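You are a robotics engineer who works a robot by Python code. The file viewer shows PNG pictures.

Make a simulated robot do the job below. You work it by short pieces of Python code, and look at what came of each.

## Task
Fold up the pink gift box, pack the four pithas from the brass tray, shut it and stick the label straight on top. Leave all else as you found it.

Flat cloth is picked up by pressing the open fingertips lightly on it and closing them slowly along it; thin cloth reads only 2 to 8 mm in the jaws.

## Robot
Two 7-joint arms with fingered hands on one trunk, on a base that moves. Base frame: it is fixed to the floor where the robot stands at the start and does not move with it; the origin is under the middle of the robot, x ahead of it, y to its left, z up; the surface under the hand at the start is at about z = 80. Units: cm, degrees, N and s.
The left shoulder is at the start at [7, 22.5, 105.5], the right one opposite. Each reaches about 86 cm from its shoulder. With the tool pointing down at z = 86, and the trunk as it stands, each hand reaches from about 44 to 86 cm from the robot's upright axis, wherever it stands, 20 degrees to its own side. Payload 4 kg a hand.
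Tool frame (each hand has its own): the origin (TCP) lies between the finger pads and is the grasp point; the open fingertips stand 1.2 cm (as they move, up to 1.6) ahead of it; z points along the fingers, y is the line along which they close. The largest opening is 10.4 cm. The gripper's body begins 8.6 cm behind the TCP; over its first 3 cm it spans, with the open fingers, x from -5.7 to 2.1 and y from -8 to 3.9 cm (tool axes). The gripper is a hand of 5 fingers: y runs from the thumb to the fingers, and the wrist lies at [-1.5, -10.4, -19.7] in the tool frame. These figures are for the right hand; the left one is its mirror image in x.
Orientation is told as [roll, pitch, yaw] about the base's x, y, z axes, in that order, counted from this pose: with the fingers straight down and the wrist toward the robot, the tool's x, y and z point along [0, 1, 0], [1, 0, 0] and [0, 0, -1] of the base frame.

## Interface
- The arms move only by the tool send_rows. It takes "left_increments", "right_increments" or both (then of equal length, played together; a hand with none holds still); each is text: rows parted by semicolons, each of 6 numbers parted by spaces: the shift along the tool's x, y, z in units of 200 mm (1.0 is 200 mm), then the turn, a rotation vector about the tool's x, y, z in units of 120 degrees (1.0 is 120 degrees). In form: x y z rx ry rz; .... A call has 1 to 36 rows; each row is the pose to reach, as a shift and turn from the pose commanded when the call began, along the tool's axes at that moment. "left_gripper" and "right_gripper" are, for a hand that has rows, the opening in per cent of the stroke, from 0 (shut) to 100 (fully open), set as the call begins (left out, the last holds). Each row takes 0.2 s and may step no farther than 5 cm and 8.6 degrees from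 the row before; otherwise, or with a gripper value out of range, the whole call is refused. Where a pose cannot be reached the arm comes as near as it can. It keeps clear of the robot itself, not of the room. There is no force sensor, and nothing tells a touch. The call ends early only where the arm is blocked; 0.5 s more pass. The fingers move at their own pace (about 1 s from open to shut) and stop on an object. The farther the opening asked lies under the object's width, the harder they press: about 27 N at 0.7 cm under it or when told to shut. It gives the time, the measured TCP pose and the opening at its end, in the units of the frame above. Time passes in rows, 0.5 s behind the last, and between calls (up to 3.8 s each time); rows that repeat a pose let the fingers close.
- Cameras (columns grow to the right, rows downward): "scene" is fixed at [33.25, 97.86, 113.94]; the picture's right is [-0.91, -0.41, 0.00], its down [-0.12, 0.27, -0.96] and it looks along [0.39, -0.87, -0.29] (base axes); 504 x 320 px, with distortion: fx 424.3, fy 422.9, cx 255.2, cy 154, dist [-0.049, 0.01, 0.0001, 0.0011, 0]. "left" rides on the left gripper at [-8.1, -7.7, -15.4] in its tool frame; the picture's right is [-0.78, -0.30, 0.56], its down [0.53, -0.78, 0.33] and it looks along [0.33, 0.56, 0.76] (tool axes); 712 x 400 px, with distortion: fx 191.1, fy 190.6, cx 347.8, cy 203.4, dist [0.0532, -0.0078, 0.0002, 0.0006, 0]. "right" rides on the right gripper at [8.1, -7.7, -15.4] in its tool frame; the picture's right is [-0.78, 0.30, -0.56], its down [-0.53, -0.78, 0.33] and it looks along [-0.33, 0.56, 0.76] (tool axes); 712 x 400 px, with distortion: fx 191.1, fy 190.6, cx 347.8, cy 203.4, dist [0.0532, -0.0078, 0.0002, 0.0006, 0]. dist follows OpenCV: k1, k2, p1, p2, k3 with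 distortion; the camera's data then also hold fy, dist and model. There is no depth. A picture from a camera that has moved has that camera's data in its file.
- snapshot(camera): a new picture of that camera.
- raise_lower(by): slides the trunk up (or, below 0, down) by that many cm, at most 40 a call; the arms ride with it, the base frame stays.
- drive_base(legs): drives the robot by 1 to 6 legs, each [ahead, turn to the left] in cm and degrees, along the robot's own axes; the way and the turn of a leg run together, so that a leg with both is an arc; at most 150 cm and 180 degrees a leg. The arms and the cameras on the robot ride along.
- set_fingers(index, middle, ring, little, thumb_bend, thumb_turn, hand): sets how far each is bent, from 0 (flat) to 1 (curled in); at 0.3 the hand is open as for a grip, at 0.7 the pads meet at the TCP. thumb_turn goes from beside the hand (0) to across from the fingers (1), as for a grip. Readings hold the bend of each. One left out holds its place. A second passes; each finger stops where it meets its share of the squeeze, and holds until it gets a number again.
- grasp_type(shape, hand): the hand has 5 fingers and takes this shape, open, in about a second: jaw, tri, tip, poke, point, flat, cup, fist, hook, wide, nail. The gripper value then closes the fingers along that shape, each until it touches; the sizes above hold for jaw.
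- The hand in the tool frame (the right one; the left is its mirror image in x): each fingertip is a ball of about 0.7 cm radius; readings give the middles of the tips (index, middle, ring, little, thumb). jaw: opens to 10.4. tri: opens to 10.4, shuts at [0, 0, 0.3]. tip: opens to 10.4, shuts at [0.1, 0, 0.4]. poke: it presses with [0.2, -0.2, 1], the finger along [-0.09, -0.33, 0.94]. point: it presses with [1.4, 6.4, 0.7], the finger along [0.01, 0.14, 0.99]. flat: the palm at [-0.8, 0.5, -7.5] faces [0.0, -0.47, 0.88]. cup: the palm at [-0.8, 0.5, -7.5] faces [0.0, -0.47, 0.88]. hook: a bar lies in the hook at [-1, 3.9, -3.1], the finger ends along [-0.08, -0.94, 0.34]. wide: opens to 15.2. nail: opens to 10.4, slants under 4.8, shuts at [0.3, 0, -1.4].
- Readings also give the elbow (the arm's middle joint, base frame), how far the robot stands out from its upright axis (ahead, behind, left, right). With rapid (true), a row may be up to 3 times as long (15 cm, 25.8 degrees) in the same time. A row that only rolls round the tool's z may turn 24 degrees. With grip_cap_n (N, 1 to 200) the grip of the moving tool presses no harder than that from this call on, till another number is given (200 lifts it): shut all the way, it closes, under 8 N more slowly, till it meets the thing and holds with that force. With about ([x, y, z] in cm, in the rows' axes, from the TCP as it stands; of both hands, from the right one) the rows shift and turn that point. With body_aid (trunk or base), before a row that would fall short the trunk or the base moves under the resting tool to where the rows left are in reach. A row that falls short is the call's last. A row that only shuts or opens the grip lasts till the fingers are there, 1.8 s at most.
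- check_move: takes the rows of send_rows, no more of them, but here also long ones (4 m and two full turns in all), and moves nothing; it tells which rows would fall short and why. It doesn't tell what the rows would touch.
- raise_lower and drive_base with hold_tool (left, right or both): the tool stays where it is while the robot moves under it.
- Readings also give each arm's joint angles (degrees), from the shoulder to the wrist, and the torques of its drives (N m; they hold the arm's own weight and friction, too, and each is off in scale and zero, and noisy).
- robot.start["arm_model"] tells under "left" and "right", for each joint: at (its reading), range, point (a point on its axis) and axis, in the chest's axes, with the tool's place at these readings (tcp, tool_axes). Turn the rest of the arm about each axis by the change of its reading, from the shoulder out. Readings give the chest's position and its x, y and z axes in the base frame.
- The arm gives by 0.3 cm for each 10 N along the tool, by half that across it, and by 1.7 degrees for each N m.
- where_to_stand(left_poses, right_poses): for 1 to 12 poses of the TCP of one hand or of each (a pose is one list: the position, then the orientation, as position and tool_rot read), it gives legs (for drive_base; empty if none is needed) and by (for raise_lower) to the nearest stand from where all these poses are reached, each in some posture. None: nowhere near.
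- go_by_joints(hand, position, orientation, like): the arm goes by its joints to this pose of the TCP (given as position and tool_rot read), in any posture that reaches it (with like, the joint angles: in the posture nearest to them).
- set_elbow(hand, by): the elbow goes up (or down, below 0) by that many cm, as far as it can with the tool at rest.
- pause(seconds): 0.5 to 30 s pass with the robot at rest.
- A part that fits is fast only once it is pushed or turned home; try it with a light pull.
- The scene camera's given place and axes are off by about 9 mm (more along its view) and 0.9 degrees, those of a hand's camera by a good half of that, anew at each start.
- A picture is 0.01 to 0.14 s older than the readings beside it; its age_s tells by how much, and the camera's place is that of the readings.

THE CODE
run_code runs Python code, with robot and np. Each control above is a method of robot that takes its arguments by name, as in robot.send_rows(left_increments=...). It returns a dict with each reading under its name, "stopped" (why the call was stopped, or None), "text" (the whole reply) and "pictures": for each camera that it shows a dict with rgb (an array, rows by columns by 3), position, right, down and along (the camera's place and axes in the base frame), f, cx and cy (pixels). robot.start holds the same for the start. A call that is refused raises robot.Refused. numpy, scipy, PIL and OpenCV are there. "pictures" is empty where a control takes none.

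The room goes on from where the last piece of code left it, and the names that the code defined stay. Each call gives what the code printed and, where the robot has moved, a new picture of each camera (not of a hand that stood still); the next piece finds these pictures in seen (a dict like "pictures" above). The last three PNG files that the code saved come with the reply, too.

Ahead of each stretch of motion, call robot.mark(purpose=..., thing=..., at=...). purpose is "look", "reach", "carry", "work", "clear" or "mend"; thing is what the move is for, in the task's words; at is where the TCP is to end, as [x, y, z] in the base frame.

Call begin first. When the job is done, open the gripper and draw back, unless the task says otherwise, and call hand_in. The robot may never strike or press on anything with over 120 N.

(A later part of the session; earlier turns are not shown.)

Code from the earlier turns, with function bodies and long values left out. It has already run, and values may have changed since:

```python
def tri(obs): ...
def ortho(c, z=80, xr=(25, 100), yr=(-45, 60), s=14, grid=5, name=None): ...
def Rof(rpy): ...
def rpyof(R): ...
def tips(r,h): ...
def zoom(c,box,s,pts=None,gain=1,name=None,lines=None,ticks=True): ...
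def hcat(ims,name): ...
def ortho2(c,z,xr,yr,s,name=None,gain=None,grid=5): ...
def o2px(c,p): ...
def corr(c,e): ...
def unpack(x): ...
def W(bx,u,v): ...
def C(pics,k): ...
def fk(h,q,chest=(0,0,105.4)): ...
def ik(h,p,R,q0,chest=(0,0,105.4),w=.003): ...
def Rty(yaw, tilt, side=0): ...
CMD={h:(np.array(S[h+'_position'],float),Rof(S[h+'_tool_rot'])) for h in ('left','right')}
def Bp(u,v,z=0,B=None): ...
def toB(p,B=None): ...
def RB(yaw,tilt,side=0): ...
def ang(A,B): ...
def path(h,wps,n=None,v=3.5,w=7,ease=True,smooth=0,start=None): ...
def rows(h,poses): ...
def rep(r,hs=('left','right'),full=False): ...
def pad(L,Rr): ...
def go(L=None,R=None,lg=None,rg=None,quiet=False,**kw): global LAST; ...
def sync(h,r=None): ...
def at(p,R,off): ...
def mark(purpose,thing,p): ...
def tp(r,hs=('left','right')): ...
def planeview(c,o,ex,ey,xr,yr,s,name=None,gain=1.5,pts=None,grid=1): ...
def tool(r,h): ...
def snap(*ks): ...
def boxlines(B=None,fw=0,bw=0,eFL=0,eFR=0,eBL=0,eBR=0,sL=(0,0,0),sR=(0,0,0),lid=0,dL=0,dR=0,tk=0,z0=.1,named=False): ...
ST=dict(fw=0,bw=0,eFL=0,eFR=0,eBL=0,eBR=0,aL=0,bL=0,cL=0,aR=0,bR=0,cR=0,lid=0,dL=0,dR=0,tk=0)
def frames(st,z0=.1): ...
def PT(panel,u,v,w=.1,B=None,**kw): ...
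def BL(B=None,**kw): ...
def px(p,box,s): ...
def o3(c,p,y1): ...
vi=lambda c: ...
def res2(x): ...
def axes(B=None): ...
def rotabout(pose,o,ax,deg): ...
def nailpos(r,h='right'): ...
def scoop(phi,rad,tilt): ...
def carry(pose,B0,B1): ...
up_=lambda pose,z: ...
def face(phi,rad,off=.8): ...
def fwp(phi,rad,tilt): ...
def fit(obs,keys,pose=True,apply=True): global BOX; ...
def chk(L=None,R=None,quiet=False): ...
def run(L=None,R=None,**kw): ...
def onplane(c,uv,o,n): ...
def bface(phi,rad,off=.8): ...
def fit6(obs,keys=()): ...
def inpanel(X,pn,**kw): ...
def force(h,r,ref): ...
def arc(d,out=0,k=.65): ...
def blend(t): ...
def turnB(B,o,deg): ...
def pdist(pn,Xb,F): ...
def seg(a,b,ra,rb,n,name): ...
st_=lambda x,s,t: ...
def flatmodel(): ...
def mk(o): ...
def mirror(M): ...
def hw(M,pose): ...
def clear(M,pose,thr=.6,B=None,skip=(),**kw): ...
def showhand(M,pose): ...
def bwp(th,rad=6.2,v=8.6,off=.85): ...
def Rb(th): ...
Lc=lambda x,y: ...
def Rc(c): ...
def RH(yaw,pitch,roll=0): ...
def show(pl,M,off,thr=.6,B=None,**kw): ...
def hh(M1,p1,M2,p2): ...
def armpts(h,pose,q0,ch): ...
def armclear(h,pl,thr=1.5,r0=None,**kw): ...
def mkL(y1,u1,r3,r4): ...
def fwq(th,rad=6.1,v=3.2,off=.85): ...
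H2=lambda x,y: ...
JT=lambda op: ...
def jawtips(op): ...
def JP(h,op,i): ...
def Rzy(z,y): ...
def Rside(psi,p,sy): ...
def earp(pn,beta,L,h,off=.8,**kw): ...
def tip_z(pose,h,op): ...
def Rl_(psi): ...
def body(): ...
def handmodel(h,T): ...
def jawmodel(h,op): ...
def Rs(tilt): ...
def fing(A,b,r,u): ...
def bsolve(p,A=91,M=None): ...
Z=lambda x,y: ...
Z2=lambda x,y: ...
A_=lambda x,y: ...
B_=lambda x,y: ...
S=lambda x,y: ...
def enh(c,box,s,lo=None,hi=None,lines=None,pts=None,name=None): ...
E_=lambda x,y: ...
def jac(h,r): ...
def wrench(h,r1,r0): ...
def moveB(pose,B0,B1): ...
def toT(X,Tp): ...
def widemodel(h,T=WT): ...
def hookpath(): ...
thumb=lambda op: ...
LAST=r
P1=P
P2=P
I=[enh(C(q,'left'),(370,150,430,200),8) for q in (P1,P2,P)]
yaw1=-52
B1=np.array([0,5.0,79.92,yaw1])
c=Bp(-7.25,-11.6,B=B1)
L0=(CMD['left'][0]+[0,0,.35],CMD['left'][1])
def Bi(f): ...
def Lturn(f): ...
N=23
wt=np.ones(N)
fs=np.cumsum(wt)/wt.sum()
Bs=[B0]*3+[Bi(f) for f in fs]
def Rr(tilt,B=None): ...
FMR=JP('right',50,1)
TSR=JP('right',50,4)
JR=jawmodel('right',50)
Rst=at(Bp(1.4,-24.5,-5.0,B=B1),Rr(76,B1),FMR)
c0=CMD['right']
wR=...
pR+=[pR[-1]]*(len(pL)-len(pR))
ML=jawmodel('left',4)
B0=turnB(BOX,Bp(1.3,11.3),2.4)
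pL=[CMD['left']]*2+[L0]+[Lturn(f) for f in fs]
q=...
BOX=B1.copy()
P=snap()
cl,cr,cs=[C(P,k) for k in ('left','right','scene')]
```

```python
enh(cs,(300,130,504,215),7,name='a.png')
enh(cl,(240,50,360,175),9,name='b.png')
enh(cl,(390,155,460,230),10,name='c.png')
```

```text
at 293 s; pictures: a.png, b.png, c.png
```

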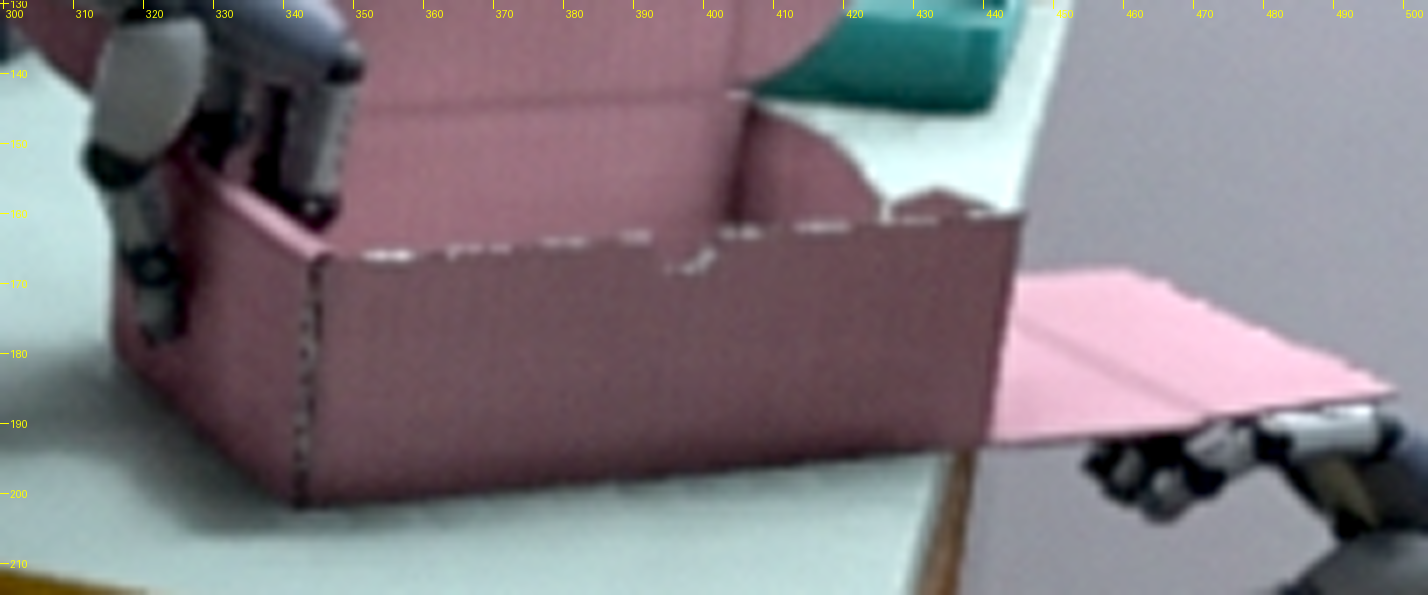

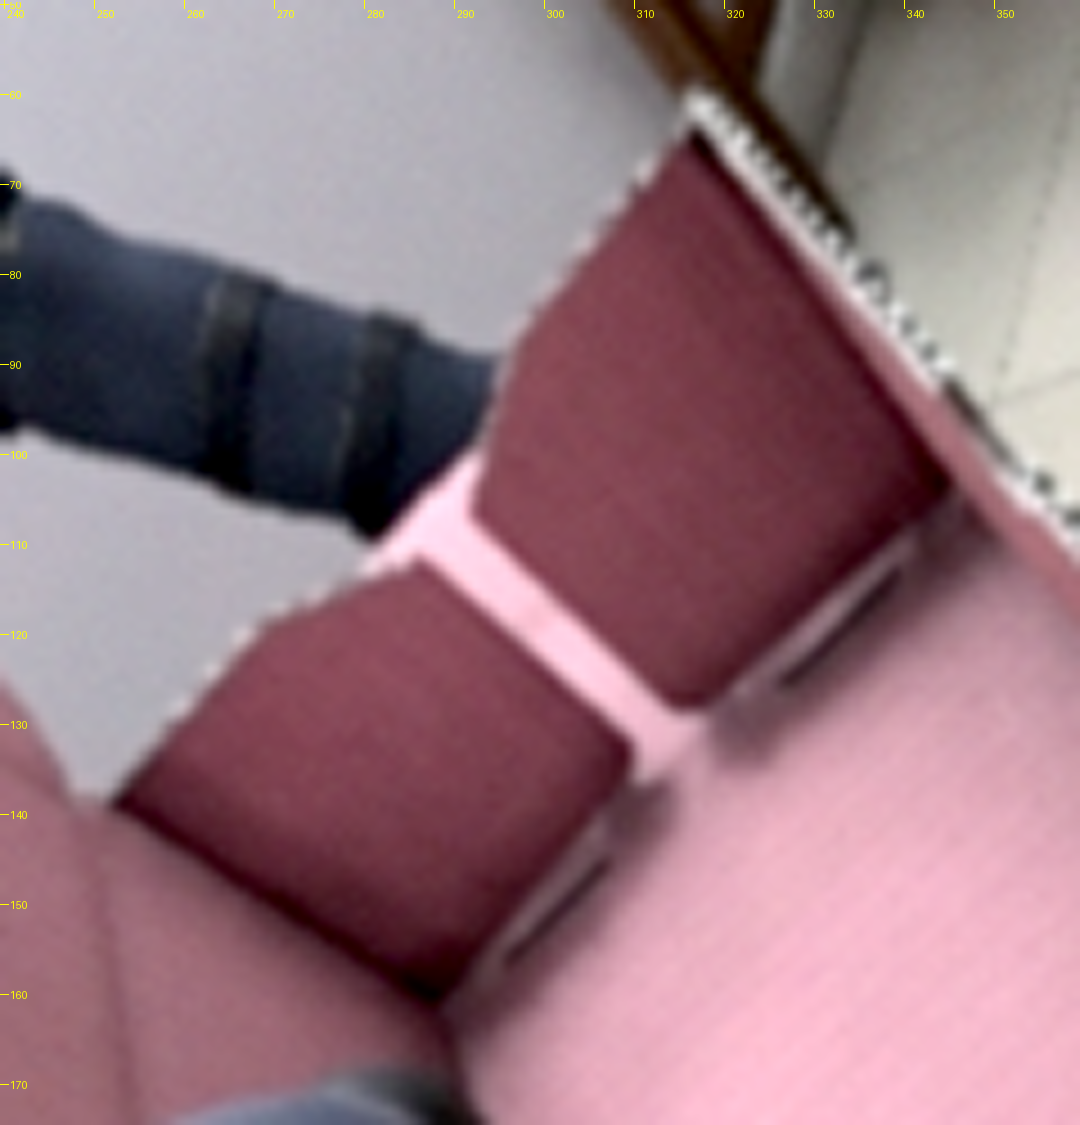

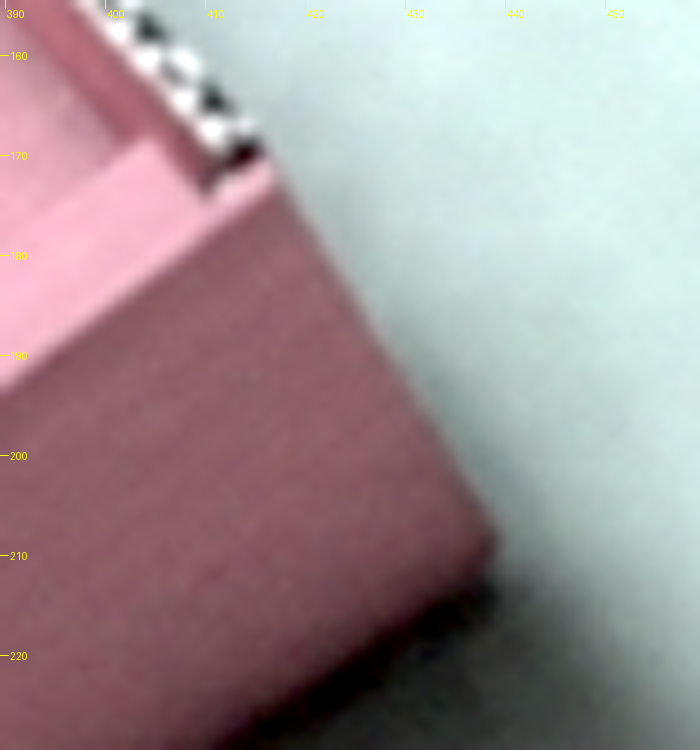

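```python
obs=[(cs,'iwR',(-6.6,-27.15),(499,185.5)),(cs,'iwR',(6.6,-27.15),(460.5,168)),(cs,'fw',(-14.72,-11.28),(445.5,160)),(cs,'base',(-7.25,-11.28,0),(441,193)),(cs,'base',(-7.25,11.68,0),(341.5,202.5)),(cs,'base',(7.25,11.68,0),(315.5,180.5)),(cs,'bw',(14.72,-11.28),(406,143.5)),(cs,'eFR',(-14.6,-15.8),(433.5,156.5)),
(cl,'fw',(-14.72,-11.28),(316.5,62)),(cl,'eFR',(-13,-18.05),(291.7,106.5)),(cl,'eFR',(-7.45,-18.05),(316,129.5)),(cl,'eBR',(13,-18.05),(286,111)),(cl,'eBR',(7.45,-18.05),(311,134)),(cl,'base',(-5.3,-11,.15),(339.5,112.5)),(cl,'base',(-2.3,-11,.15),(326.3,125.7)),(cl,'base',(2.3,-11,.15),(307.3,144.7)),(cl,'base',(5.3,-11,.15),(295.5,156.7)),(cl,'base',(-7.25,11.68,0),(439,211)),(cl,'owL',(-7.25,19.17,0),(417,171.5)),(cl,'bw',(14.72,-11.28),(251.5,138.5)),(cl,'lid',(28.8,-10.55),(117,55)),
(cr,'iwR',(-6.6,-27.15),(336,122.5))]
x=fit6(obs,['fw','bw','lid','eBR','eFR','aR'])
print(np.round(toB(tips(LAST,'left'),np.r_[x[:2],79.92,x[5]]),2))
```

```text
[ 45.17   4.65  79.79   0.29   0.83 -51.63  90.79  88.54   1.32  78.67  81.56   1.09] [ 0.7  0.6  0.7  0.3  1.2  0.8  0.3  2.1  0.8  1.7  2.5  0.4  2.3  1.4  1.7  2.3  2.9  2.3  3.3  1.3 12.6  3. ]
[[ 0.41 10.59  3.44]
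 [ 2.   10.61  3.28]
 [ 3.61 10.46  3.72]
 [ 5.27 10.38  4.86]
 [ 1.14 12.43  3.32]]
at 293 s; pictures: none, as the robot has not moved
```

```python
BOX=np.array([x[0],x[1],79.92,x[5]]);ST.update(fw=90.3,bw=89,lid=0,eBR=79,eFR=81.5,aR=0,bR=0,cR=0)
JL=jawmodel('left',100);IL=JP('left',100,0);MLd=JP('left',100,1)
eL=np.array(LAST['left_position'])-CMD['left'][0];print(eL)
c0=CMD['left']
wL=[(c0[0]+[0,0,.6],c0[1]),(c0[0]+[0,0,6.3]+Bp(-.8,-.5)-Bp(0,0),RB(-82,-2)),(Bp(-3.5,7,10.2),RB(-40,-6)),at(Bp(-0.6,4.3,7.5),RB(-5,-10),MLd),at(Bp(-0.6,4.3,2.0),RB(0,-10),MLd)]
pL=[c0]+path('left',wL,smooth=.3)
gL=at(Bp(-0.6,4.3,-0.05)-eL,RB(0,-10),MLd)
pL+=path('left',[gL],n=3,start=wL[-1])
for p in pL: print(np.round(toB(p[0]),1),clear(JL,p,.7))
print(chk(pL,None))
```

```text
[-0.19  0.35  0.2 ]
[ 1.4 10.6  3.4] {'lit2-lid+': 0.6, 'palm-lid+': 0.5, 'palm-dL+': 0.5}
[ 1.3 10.5  4.9] {'lit2-lid+': 0.6, 'palm-lid+': 0.6, 'palm-dL+': 0.7}
[ 0.9 10.3  7.7] {'palm-lid+': 0.7}
[ 0.5 10.   9.7] {'lit2-lid+': 0.7}
[-0.2  9.5  9.8] {}
[-0.8  9.   9.9] {}
[-1.5  8.5 10. ] {}
[-2.1  8.  10. ] {}
[-2.8  7.5 10.1] {}
[-3.4  7.  10.2] {}
[-4.   6.4 10. ] {}
[-4.5  5.8  9.7] {}
[-5.1  5.2  9.5] {}
[-5.6  4.6  9.3] {}
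[-6.2  4.   9. ] {}
[-6.4  3.5  7. ] {}
[-6.4  3.3  4.6] {}
[-6.3  3.2  3.4] {}
[-6.2  3.2  2.7] {'idx-base+': 0.5, 'mid-base+': 0.4, 'idx-table': 0.6, 'mid-table': 0.6}
[-6.1  3.2  1.9] {'idx-base+': -0.2, 'ring-base+': 0.0, 'mid-base+': -0.3, 'idx-table': -0.1, 'ring-table': 0.2, 'mid-table': -0.2}
[-6.   3.1  1.2] {'idx-base-': -0.6, 'ring-base+': -0.7, 'mid-base-': -0.5, 'th2-fw-': 0.1, 'idx-table': -0.7, 'ring-table': -0.6, 'mid-table': -0.7}
21 rows: every row is in reach
True
at 293 s; pictures: scene
```

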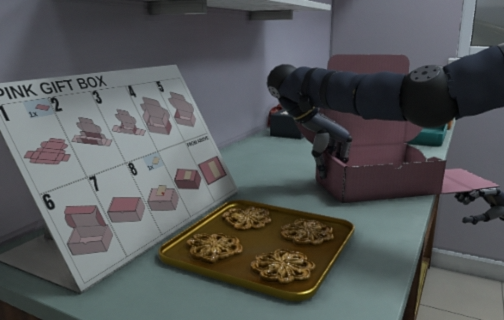

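```python
wL=[(c0[0]+[0,0,.8]+Bp(-.3,0)-Bp(0,0),c0[1]),(c0[0]+[0,0,6.3]+Bp(-1.2,-.5)-Bp(0,0),RB(-80,-2)),(Bp(-3.7,7,10.2),RB(-40,-6)),at(Bp(-0.6,4.3,7.5),RB(-5,-10),MLd),at(Bp(-0.6,4.3,2.0),RB(0,-10),MLd)]
pL=[c0]+path('left',wL,smooth=.3)
Rst=at(Bp(1.6,-24.0,-4.4),Rr(76),FMR)
pR=path('right',[Rst],n=4)
mark('reach','base of the box',wL[-1][0])
r=run(L=pL,R=pR,lg=100,rg=50)
P=snap()
cl,cr,cs=[C(P,k) for k in ('left','right','scene')]
zoom(cs,(280,40,504,240),5,name='a.png',gain=1.6)
zoom(cl,(0,0,712,400),2,name='c.png',gain=1.4)
```

```text
t 296.8 chest [-1.98, -0.02, 115.56]
left pos [43.64 11.91 83.5 ] err [-0.1   0.3   0.16] rot err [-0.03  0.36  0.29] open 9.69 jaw elbow [24.07, 43.88, 99.14]
   q [46.5, 43.1, -57.2, 115.7, 58.4, -76.0, 9.2] tq [12.13, 1.74, 6.58, 3.69, -0.17, 0.62, 0.23]
   bend [0.3, 0.3, 0.3, 0.3, 0.35, 0.97] tips [[-0.6, 5.82, 0.32], [1.09, 5.93, 0.37], [2.67, 5.87, -0.06], [4.28, 5.7, -1.91], [0.04, -5.92, 0.1]]
   tips in box [[-0.97, 2.73, 2.24], [-0.88, 4.42, 2.16], [-0.87, 6.0, 2.59], [-0.71, 7.62, 4.43], [-12.49, 3.32, 4.53]]
right pos [ 25.76 -11.25  72.26] err [ 0.03  0.13 -0.15] rot err [-0.09 -0.2   0.26] open 5.09 jaw elbow [10.73, -45.0, 91.6]
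   q [14.7, 45.5, -103.5, 87.7, 56.7, 87.3, -32.7] tq [3.76, 6.84, 0.6, 3.26, -0.43, 1.43, -0.14]
   bend [0.5, 0.5, 0.5, 0.5, 0.53, 1.0] tips [[0.63, 3.31, 0.38], [-1.09, 3.28, 0.38], [-2.81, 3.42, 0.03], [-4.2, 3.6, -1.23], [-0.02, -3.39, 0.34]]
   tips in box [[-0.23, -23.92, -4.54], [1.49, -23.92, -4.56], [3.21, -24.22, -4.34], [4.61, -25.4, -3.86], [0.45, -25.57, -11.03]]
at 297 s; pictures: scene, right, left, a.png, c.png
```

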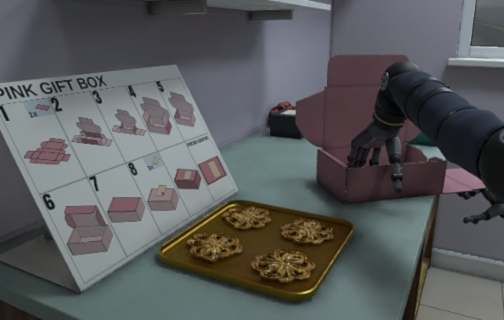

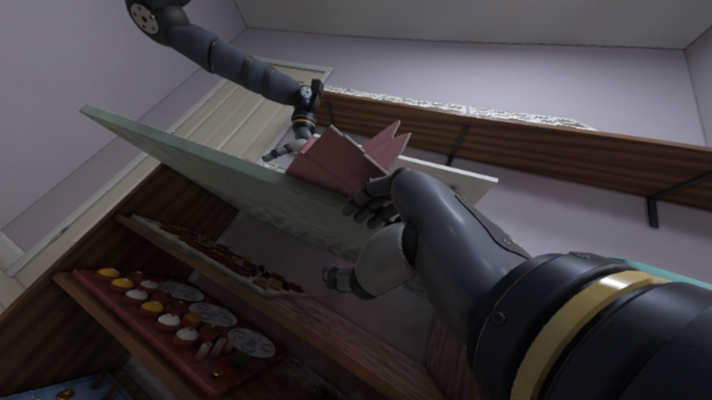

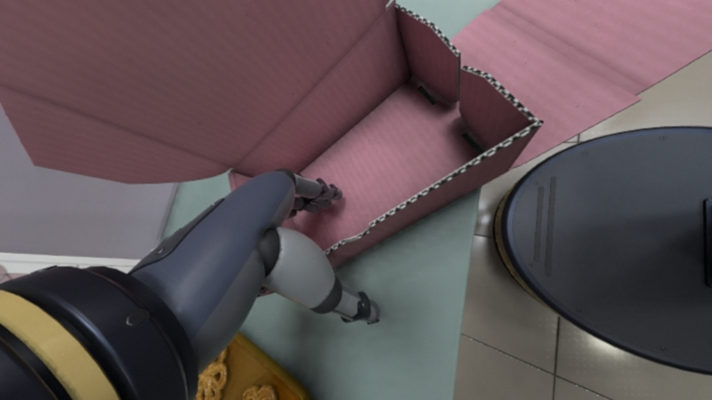

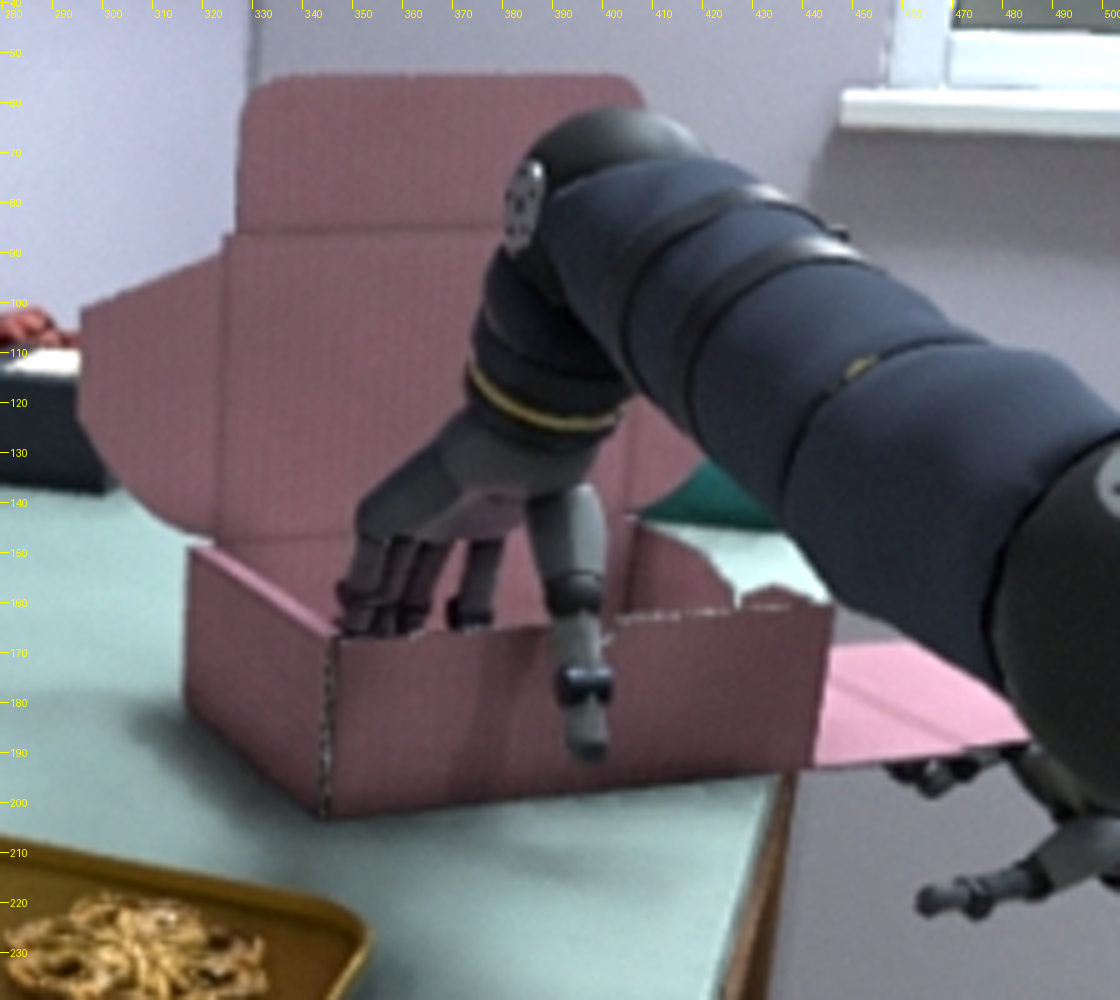

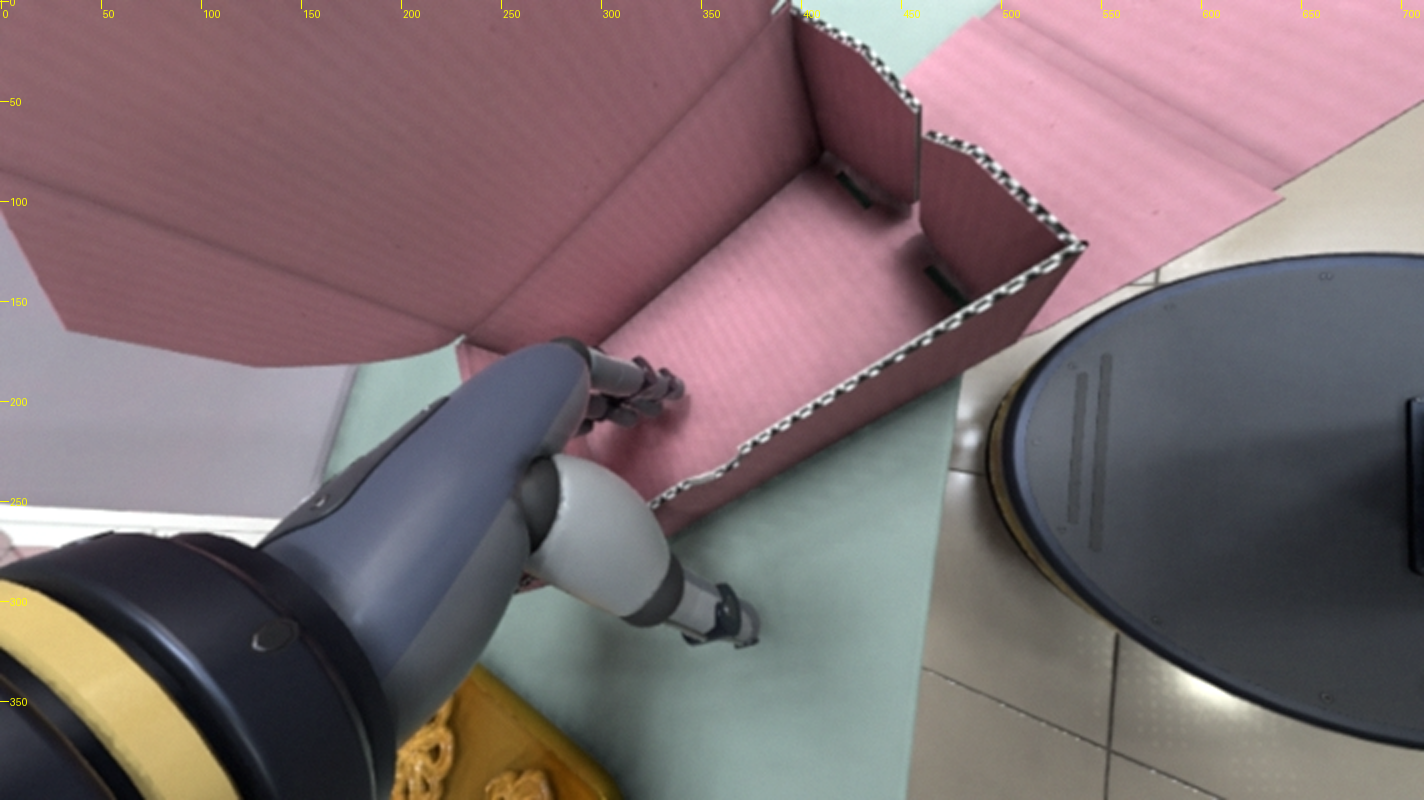

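```python
obs=[(cs,'fw',(-14.72,-11.28),(446,160.3)),(cs,'base',(-7.25,-11.28,0),(442,193)),(cs,'base',(-7.25,11.68,0),(343.5,203.5)),(cs,'base',(7.25,11.68,0),(316.5,180.5)),(cs,'bw',(14.72,-11.28),(406.5,143.5)),(cs,'dL',(26.5,17.1),(295.5,101.5)),
(cl,'fw',(-14.72,-11.28),(541,122)),(cl,'owR',(-7.25,-19.17),(642,99.5)),(cl,'owR',(7.25,-19.17),(486,8)),(cl,'eBR',(13,-18.05),(459,53.5)),(cl,'eFR',(-13,-18.05),(462,66.5)),(cl,'bw',(14.74,10.55),(232,169)),(cl,'dL',(26.5,17.1),(33,164.5)),(cl,'base',(5.3,-11,.15),(419,86)),(cl,'base',(2.3,-11,.15),(435,102.5)),(cl,'base',(-2.3,-11,.15),(464,133)),(cl,'bw',(14.72,-11.28),(395,3))]
fit(obs,['fw','bw','lid','eBR','eFR','aR'])
sync('left');sync('right')
def fingR(A,b,r,u): return PT('iwR',u,-19.85-r,.075-.8,aR=A,bR=b,cR=b)
U=1.5
ph1=[(5,4,4.0,75),(18,9,4.2,73),(32,14,4.2,70),(46,19,4.2,67),(60,22,4.1,65),(73,25,4.0,63),(83,28,3.8,60)]
W1=[at(fingR(A,b,r,U),Rr(t),FMR) for A,b,r,t in ph1];W1[0]=up_(W1[0],-1.2);W1[1]=up_(W1[1],-.4)
ph2=[(55,5.2),(47,5.0),(39,4.7),(31,4.3),(23,3.9),(15,3.4)]
W2=[at(Bp(U-1.1,-12.42,h),Rr(t),TSR) for t,h in ph2]
gL=at(Bp(-0.8,4.4,-0.1),RB(0,-10),MLd)
Lh=at(Bp(-0.8,4.4,1.05),RB(0,-10),MLd)
for p,(A,b,*_) in zip(W1,ph1): print(A,np.round(tip_z(p,'right',50)[[1,4]],1).tolist(),clear(JR,p,.8,aR=A,bR=b,cR=b,skip=('iwR',)),hh(JR,p,JL,Lh))
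for p,(t,h) in zip(W2,ph2): print(t,np.round(tip_z(p,'right',50)[[1,4]],1).tolist(),clear(JR,p,.8,aR=90,bR=45,cR=45,skip=('iwR',)),hh(JR,p,JL,Lh))
for A,b in ((73,25),(91,30),(91,38),(91,45),(91,60)): print(clear(JL,Lh,2.5,aR=A,bR=b,cR=b,skip=('base','fw')))
pW=path('right',W1+W2,v=1.9,w=5,smooth=.3);print(len(pW),chk(None,pW[:36]))
print([a for a in armclear('right',pW,2) if a[0] or a[1]>.1])
```

```text
box [ 45.09   5.09  79.92 -50.64] {'fw': 90.2, 'bw': 90.2, 'lid': -1.0, 'eBR': 81.5, 'eFR': 85.4, 'aR': 1.0} res [0.7, 0.9, 0.5, 0.7, 1.1, 3.4, 0.3, 1.8, 0.6, 1.0, 0.9, 1.6, 21.8, 0.7, 1.1, 0.6, 2.2]
5 [[1.5, -23.9, -0.2], [0.4, -25.8, -6.7]] {} (25.3, np.str_('idx'), np.str_('idx'))
18 [[1.5, -23.3, 4.1], [0.4, -25.4, -2.2]] {} (24.0, np.str_('idx'), np.str_('cam'))
32 [[1.5, -21.3, 7.8], [0.4, -23.7, 1.6]] {} (20.6, np.str_('idx'), np.str_('cam'))
46 [[1.5, -18.4, 10.3], [0.4, -21.2, 4.1]] {} (17.4, np.str_('idx'), np.str_('cam'))
60 [[1.5, -15.3, 11.5], [0.4, -18.3, 5.5]] {} (14.8, np.str_('idx'), np.str_('cam'))
73 [[1.5, -12.2, 11.8], [0.4, -15.4, 5.9]] {} (12.9, np.str_('idx'), np.str_('cam'))
83 [[1.5, -10.0, 11.4], [0.4, -13.4, 5.6]] {'th-eBR-': 0.4, 'th-owR-': 0.3} (10.7, np.str_('idx'), np.str_('palm'))
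55 [[1.5, -8.5, 10.6], [0.4, -12.4, 5.2]] {'th-eFR-': 0.3, 'th-eBR-': -0.6, 'th-owR-': 0.0} (9.2, np.str_('idx'), np.str_('palm'))
47 [[1.5, -7.7, 9.8], [0.4, -12.4, 5.0]] {'th-eFR-': 0.3, 'th-eBR-': -0.6, 'th-owR-': 0.0} (8.4, np.str_('idx'), np.str_('palm'))
39 [[1.5, -7.1, 8.8], [0.4, -12.4, 4.7]] {'th-eFR-': 0.3, 'th-eBR-': -0.6, 'th-owR-': 0.0} (7.8, np.str_('idx'), np.str_('palm'))
31 [[1.5, -6.6, 7.6], [0.4, -12.4, 4.3]] {'th-eFR-': 0.3, 'th-eBR-': -0.6, 'th-owR-': 0.0} (7.4, np.str_('idx'), np.str_('idx2'))
23 [[1.5, -6.2, 6.4], [0.4, -12.4, 3.9]] {'th-eFR-': 0.3, 'th-eBR-': -0.6, 'th-owR-': 0.0} (6.8, np.str_('idx2'), np.str_('palm'))
15 [[1.5, -5.9, 5.0], [0.4, -12.4, 3.4]] {'th-eFR-': 0.3, 'th-eBR-': -0.6, 'th-owR-': 0.0} (5.9, np.str_('idx2'), np.str_('palm'))
{'lit-topL+': 2.4, 'lit2-topL-': 2.1, 'palm-topL-': 2.3, 'lit-iwL-': 2.2, 'lit2-iwL-': 2.1, 'palm-iwL-': 2.3, 'idx-table': 0.4, 'ring-table': 0.7, 'mid-table': 0.3}
{'lit-topL+': 2.4, 'lit2-topL-': 2.1, 'palm-topL-': 2.3, 'lit-iwL-': 2.2, 'lit2-iwL-': 2.1, 'palm-iwL-': 2.3, 'idx-table': 0.4, 'ring-table': 0.7, 'mid-table': 0.3}
{'lit-topL+': 2.4, 'lit2-topL-': 2.1, 'palm-topL-': 2.3, 'lit-iwL-': 2.2, 'lit2-iwL-': 2.1, 'palm-iwL-': 2.3, 'idx-table': 0.4, 'ring-table': 0.7, 'mid-table': 0.3}
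{'lit-topL+': 2.4, 'lit2-topL-': 2.1, 'palm-topL-': 2.3, 'lit-iwL-': 2.2, 'lit2-iwL-': 2.1, 'palm-iwL-': 2.3, 'idx-table': 0.4, 'ring-table': 0.7, 'mid-table': 0.3}
{'lit-topL+': 2.4, 'lit2-topL-': 2.1, 'palm-topL-': 2.3, 'lit-iwL-': 2.2, 'lit2-iwL-': 2.1, 'palm-iwL-': 2.3, 'idx-table': 0.4, 'ring-table': 0.7, 'mid-table': 0.3}
24 rows: every row is in reach
24 True
[({}, np.float64(0.91)), ({}, np.float64(1.69)), ({}, np.float64(2.05))]
at 299 s; pictures: scene
```

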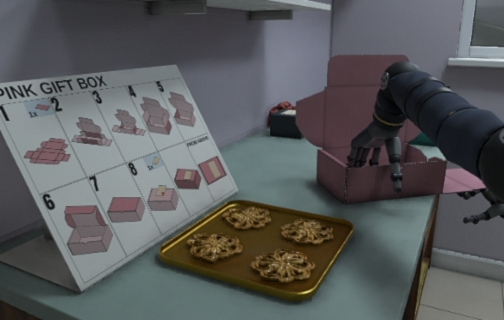

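```python
pL=path('left',[gL],n=3,ease=False)
pR=[CMD['right']]*2+path('right',W1[:3],v=1.9,w=5,smooth=.3)
mark('work','right side wall of the box',W2[1][0])
r=run(L=pL,R=pR)
P=snap()
cl,cr,cs=[C(P,k) for k in ('left','right','scene')]
ST.update(aR=32,bR=14,cR=14,eBR=88,eFR=88)
zoom(cs,(280,100,504,240),5,name='a.png',gain=1.6,lines=BL())
zoom(cl,(200,0,712,280),2.8,name='c.png',gain=1.4,lines=BL())
```

```text
t 302.6 chest [-2.25, -0.01, 115.67]
left pos [43.4  12.1  82.11] err [-0.09 -0.14  0.87] rot err [-1.5  -2.27  0.32] open 9.67 jaw elbow [22.6, 44.36, 98.53]
   q [43.3, 44.5, -57.2, 116.7, 54.7, -71.5, 9.8] tq [4.94, 2.57, -0.03, 0.64, 0.25, -0.6, 0.14]
   bend [0.3, 0.31, 0.3, 0.3, 0.35, 0.97] tips [[-0.6, 5.82, 0.32], [1.15, 5.82, 0.46], [2.67, 5.87, -0.06], [4.28, 5.7, -1.91], [0.04, -5.92, 0.1]]
   tips in box [[-0.76, 2.59, 1.11], [-0.78, 4.34, 1.0], [-0.68, 5.86, 1.53], [-0.62, 7.44, 3.41], [-12.37, 3.14, 2.85]]
right pos [27.64 -9.53 84.64] err [-0.06  0.16 -0.14] rot err [ 0.38 -0.21 -0.59] open 5.22 jaw elbow [10.35, -50.34, 99.01]
   q [20.1, 61.2, -100.7, 121.6, 64.6, 67.8, -45.3] tq [4.55, 6.72, 2.1, 4.59, -0.54, 1.34, -0.14]
   bend [0.5, 0.5, 0.5, 0.5, 0.5, 1.0] tips [[0.63, 3.31, 0.38], [-1.12, 3.43, 0.25], [-2.81, 3.42, 0.03], [-4.2, 3.6, -1.23], [-0.02, -3.39, 0.34]]
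   tips in box [[-0.37, -21.29, 7.71], [1.38, -21.39, 7.86], [3.07, -21.62, 7.92], [4.45, -22.76, 8.51], [0.24, -23.58, 1.41]]
at 303 s; pictures: scene, right, left, a.png, c.png
```

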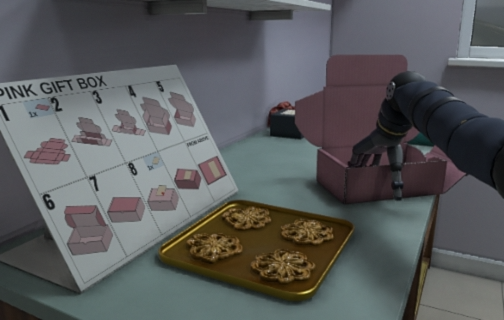

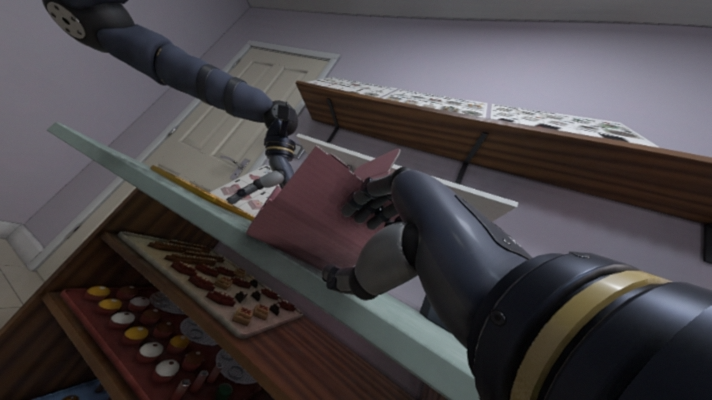

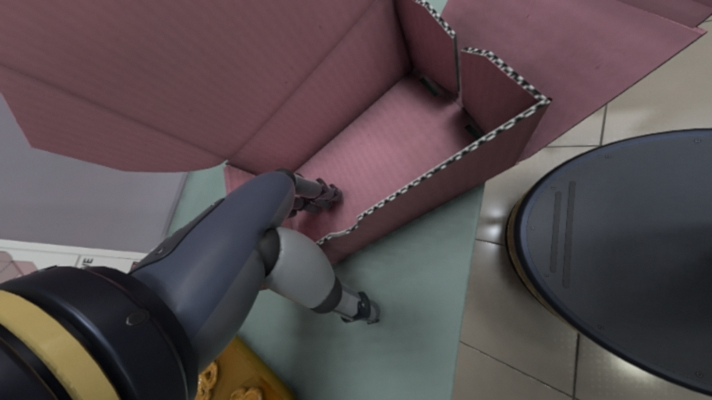

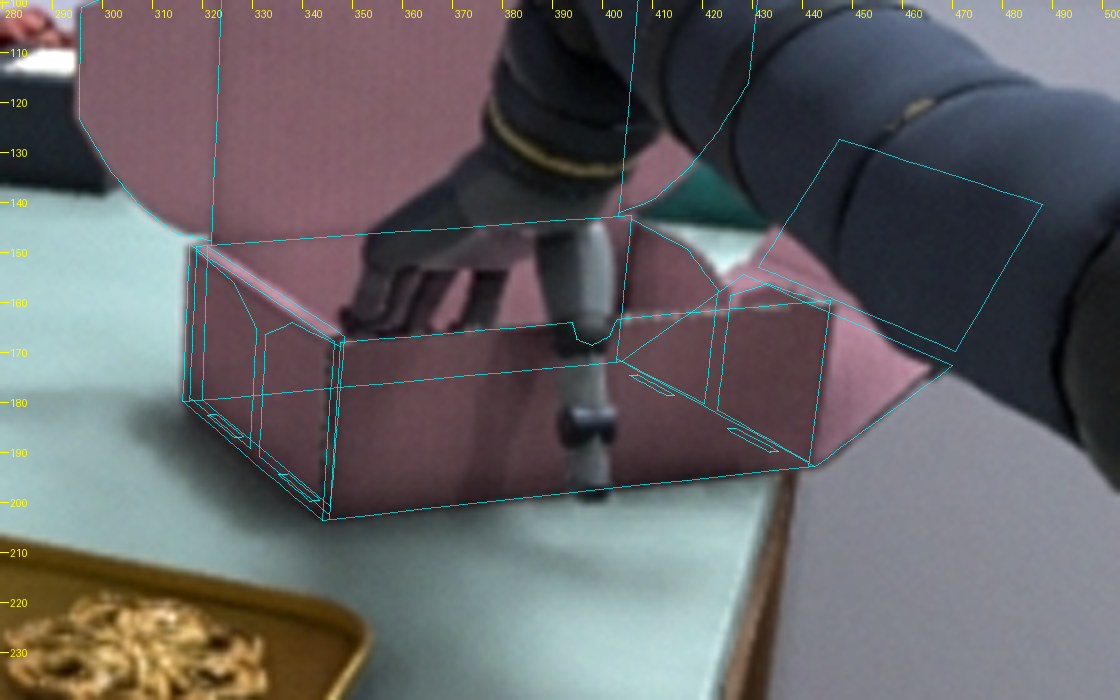

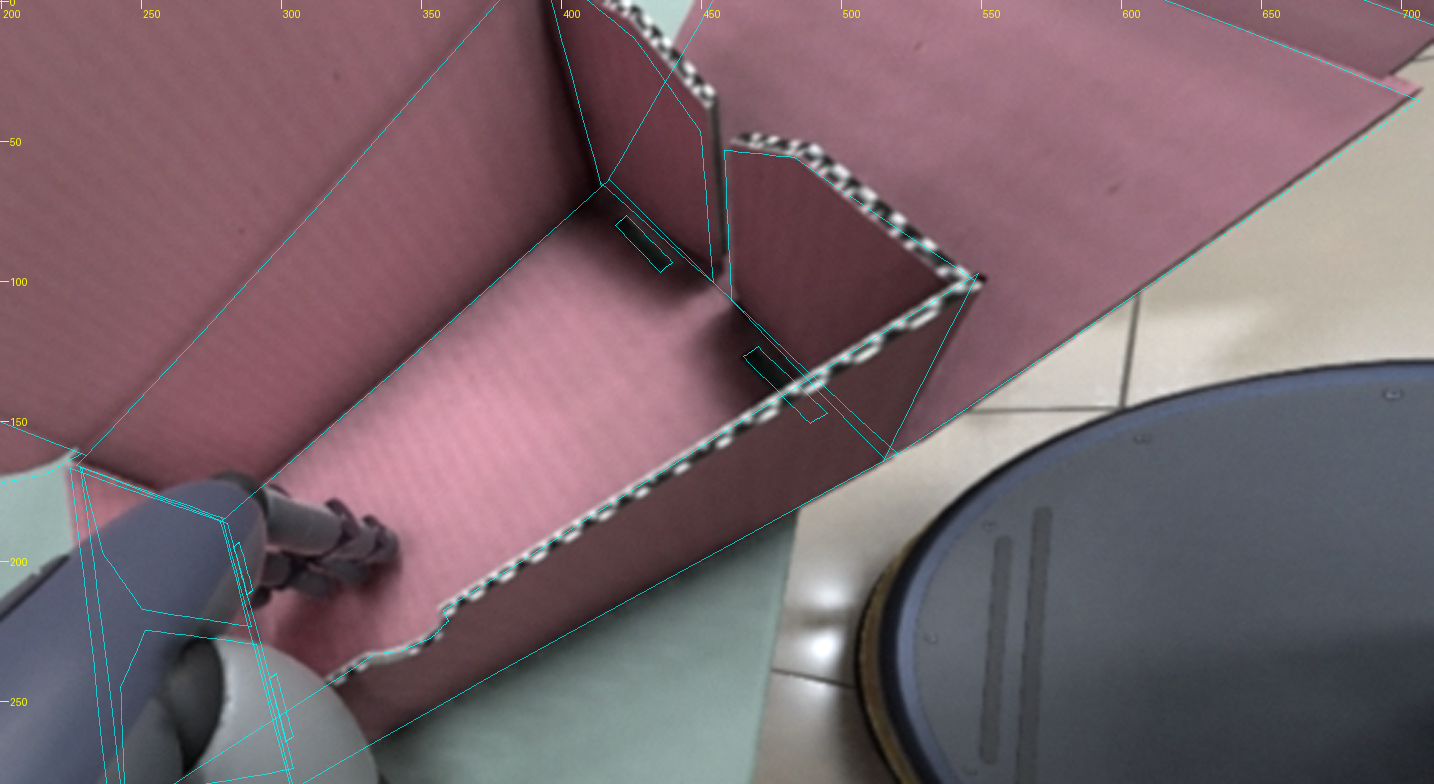

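```python
pR=path('right',W1[3:]+W2[:5],v=1.9,w=5,smooth=.3)
mark('work','right side wall of the box',W2[4][0])
r=run(R=pR)
rep(r,['left'])
P=snap()
cl,cr,cs=[C(P,k) for k in ('left','right','scene')]
ST.update(aR=90,bR=62,cR=52,eBR=90,eFR=90)
zoom(cr,(200,80,520,340),4,name='a.png',gain=1.4,lines=BL())
zoom(cl,(200,0,712,280),2.8,name='c.png',gain=1.4,lines=BL())
```

```text
t 308.5 chest [-2.31, -0.07, 115.53]
right pos [38.12 -1.33 85.66] err [ 0.04 -0.16  0.28] rot err [-0.15 -0.25 -0.48] open 5.22 jaw elbow [4.47, -29.12, 83.31]
   q [-4.0, 13.0, -29.0, 135.9, 13.3, -65.4, -1.8] tq [4.58, 0.07, 0.35, 4.19, 0.11, 1.04, -0.26]
   bend [0.5, 0.5, 0.5, 0.5, 0.5, 1.0] tips [[0.63, 3.31, 0.38], [-1.1, 3.5, 0.38], [-2.81, 3.42, 0.03], [-4.2, 3.6, -1.23], [-0.02, -3.39, 0.34]]
   tips in box [[-0.06, -6.26, 6.69], [1.67, -6.1, 6.77], [3.38, -6.32, 7.07], [4.76, -6.66, 8.3], [0.55, -12.44, 4.1]]
t 308.5 chest [-2.31, -0.07, 115.53]
left pos [43.38 12.05 82.21] err [-0.11 -0.19  0.97] rot err [-1.48 -2.13  0.43] open 9.67 jaw elbow [22.73, 44.3, 98.26]
   q [43.4, 44.6, -57.1, 116.8, 54.8, -71.7, 9.9] tq [4.83, 1.77, -0.14, 0.58, 0.27, -0.53, 0.14]
   bend [0.3, 0.3, 0.3, 0.3, 0.35, 0.97] tips [[-0.6, 5.82, 0.32], [1.08, 5.82, 0.39], [2.67, 5.87, -0.06], [4.28, 5.7, -1.91], [0.04, -5.92, 0.1]]
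   tips in box [[-0.73, 2.55, 1.21], [-0.75, 4.23, 1.16], [-0.66, 5.82, 1.62], [-0.6, 7.41, 3.49], [-12.35, 3.08, 2.96]]
at 309 s; pictures: scene, right, a.png, c.png
```

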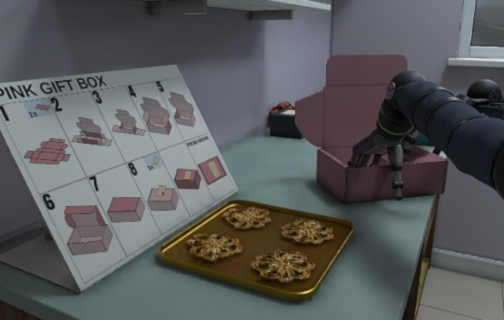

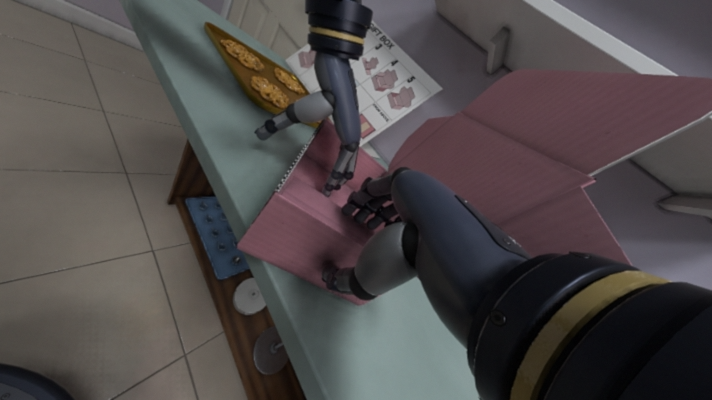

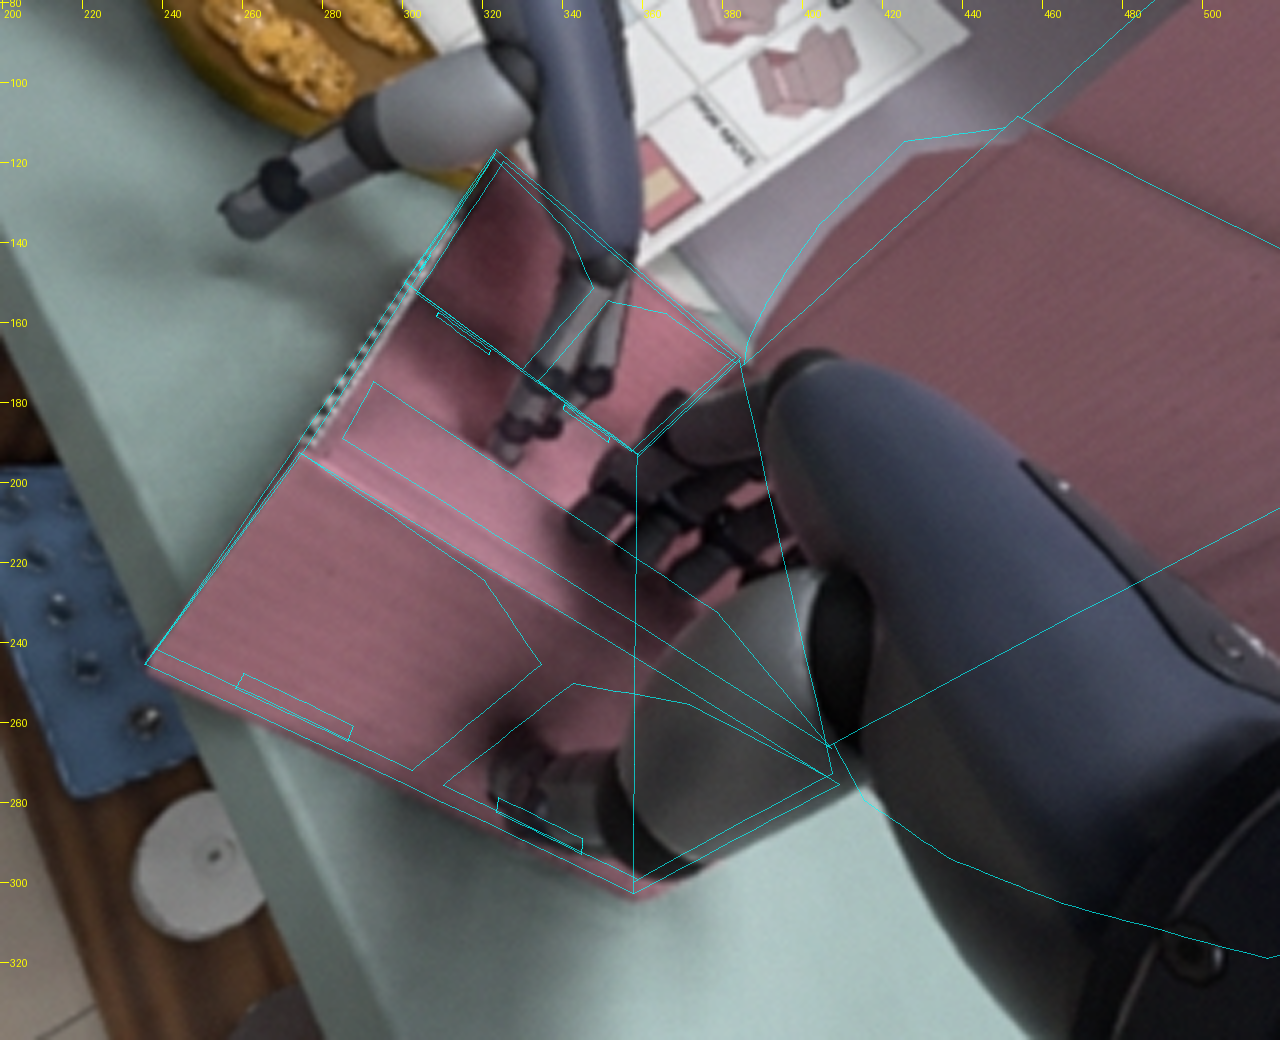

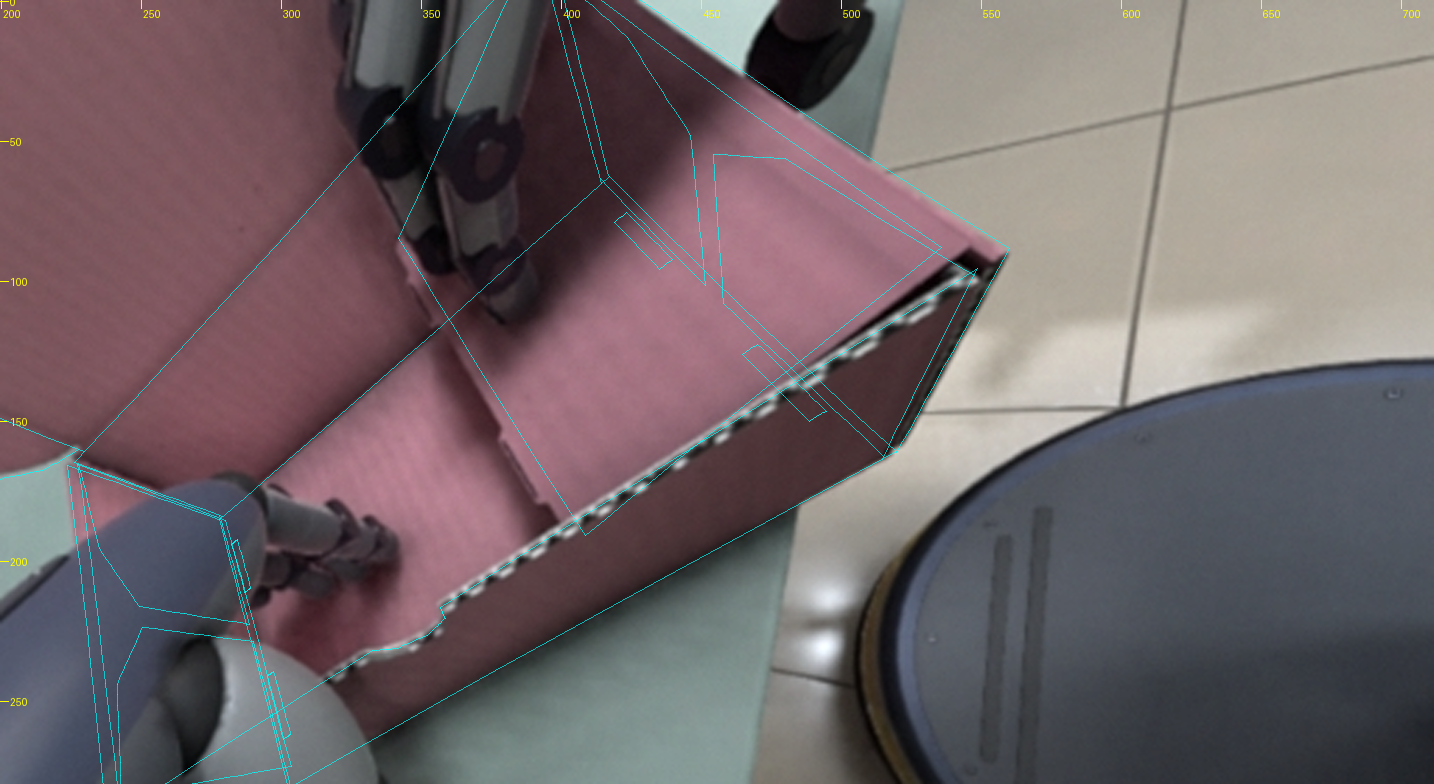

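```python
g1=at(Bp(0.45,-12.35,3.45),Rr(16),thumb(42))
r=run(R=path('right',[g1],n=3),rg=42)
g2=at(Bp(0.45,-12.2,3.3),Rr(9),np.array([0,-1.7,.3]))
mark('work','right inner wall of the box',g2[0])
r=run(R=path('right',[g2],n=3,ease=False)+[g2]*2,rg=0)
rep(r,['left'])
P=snap()
cl,cr,cs=[C(P,k) for k in ('left','right','scene')]
ST.update(aR=90,bR=78,cR=102)
zoom(cr,(200,80,520,340),4,name='a.png',gain=1.4)
zoom(cl,(300,0,620,220),4,name='c.png',gain=1.6)
```

```text
t 312.0 chest [-2.33, -0.09, 115.57]
right pos [37.98 -1.5  84.85] err [ 0.   -0.18  0.37] rot err [ 0.19 -0.23 -0.26] open 4.46 jaw elbow [7.04, -28.61, 83.22]
   q [0.9, 12.4, -30.8, 134.5, 13.4, -74.9, 0.8] tq [5.07, 0.63, 0.35, 3.3, 0.09, 1.06, -0.16]
   bend [0.54, 0.53, 0.55, 0.56, 0.52, 1.0] tips [[0.57, 2.84, 0.3], [-1.15, 2.85, 0.41], [-2.79, 2.66, -0.01], [-4.26, 2.79, -1.17], [-0.12, -2.88, 0.3]]
   tips in box [[0.03, -6.86, 5.44], [1.75, -6.83, 5.34], [3.39, -7.14, 5.69], [4.86, -7.34, 6.84], [0.7, -12.35, 3.83]]
t 313.6 chest [-2.27, -0.08, 115.56]
right pos [37.16 -2.09 83.79] err [-0.04 -0.13  0.01] rot err [-0.08 -0.06 -0.38] open 3.11 jaw elbow [8.87, -27.89, 83.13]
   q [3.9, 11.2, -31.8, 133.5, 13.4, -84.0, 1.9] tq [6.36, -0.13, 0.55, 5.04, 0.19, 1.42, -0.21]
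   bend [0.59, 0.59, 0.57, 0.62, 0.59, 1.0] tips [[0.59, 2.13, 0.44], [-1.12, 2.28, 0.31], [-2.79, 2.5, 0.0], [-4.22, 2.16, -1.22], [-0.09, -1.85, 0.15]]
   tips in box [[-0.05, -8.51, 3.77], [1.66, -8.39, 3.92], [3.33, -8.23, 4.27], [4.75, -8.77, 5.42], [0.6, -12.49, 3.43]]
t 313.6 chest [-2.27, -0.08, 115.56]
left pos [43.39 12.02 82.16] err [-0.1  -0.22  0.92] rot err [-1.42 -2.2   0.32] open 9.62 jaw elbow [22.78, 44.59, 98.0]
   q [43.4, 44.6, -57.1, 116.7, 54.8, -71.7, 9.8] tq [5.69, 1.95, 0.47, 0.57, 0.21, -0.59, 0.17]
   bend [0.3, 0.3, 0.3, 0.3, 0.35, 0.97] tips [[-0.6, 5.82, 0.32], [1.15, 5.91, 0.37], [2.67, 5.87, -0.06], [4.28, 5.7, -1.91], [0.04, -5.92, 0.1]]
   tips in box [[-0.7, 2.53, 1.15], [-0.63, 4.28, 1.12], [-0.62, 5.8, 1.57], [-0.56, 7.38, 3.45], [-12.32, 3.08, 2.91]]
at 314 s; pictures: scene, right, a.png, c.png
```

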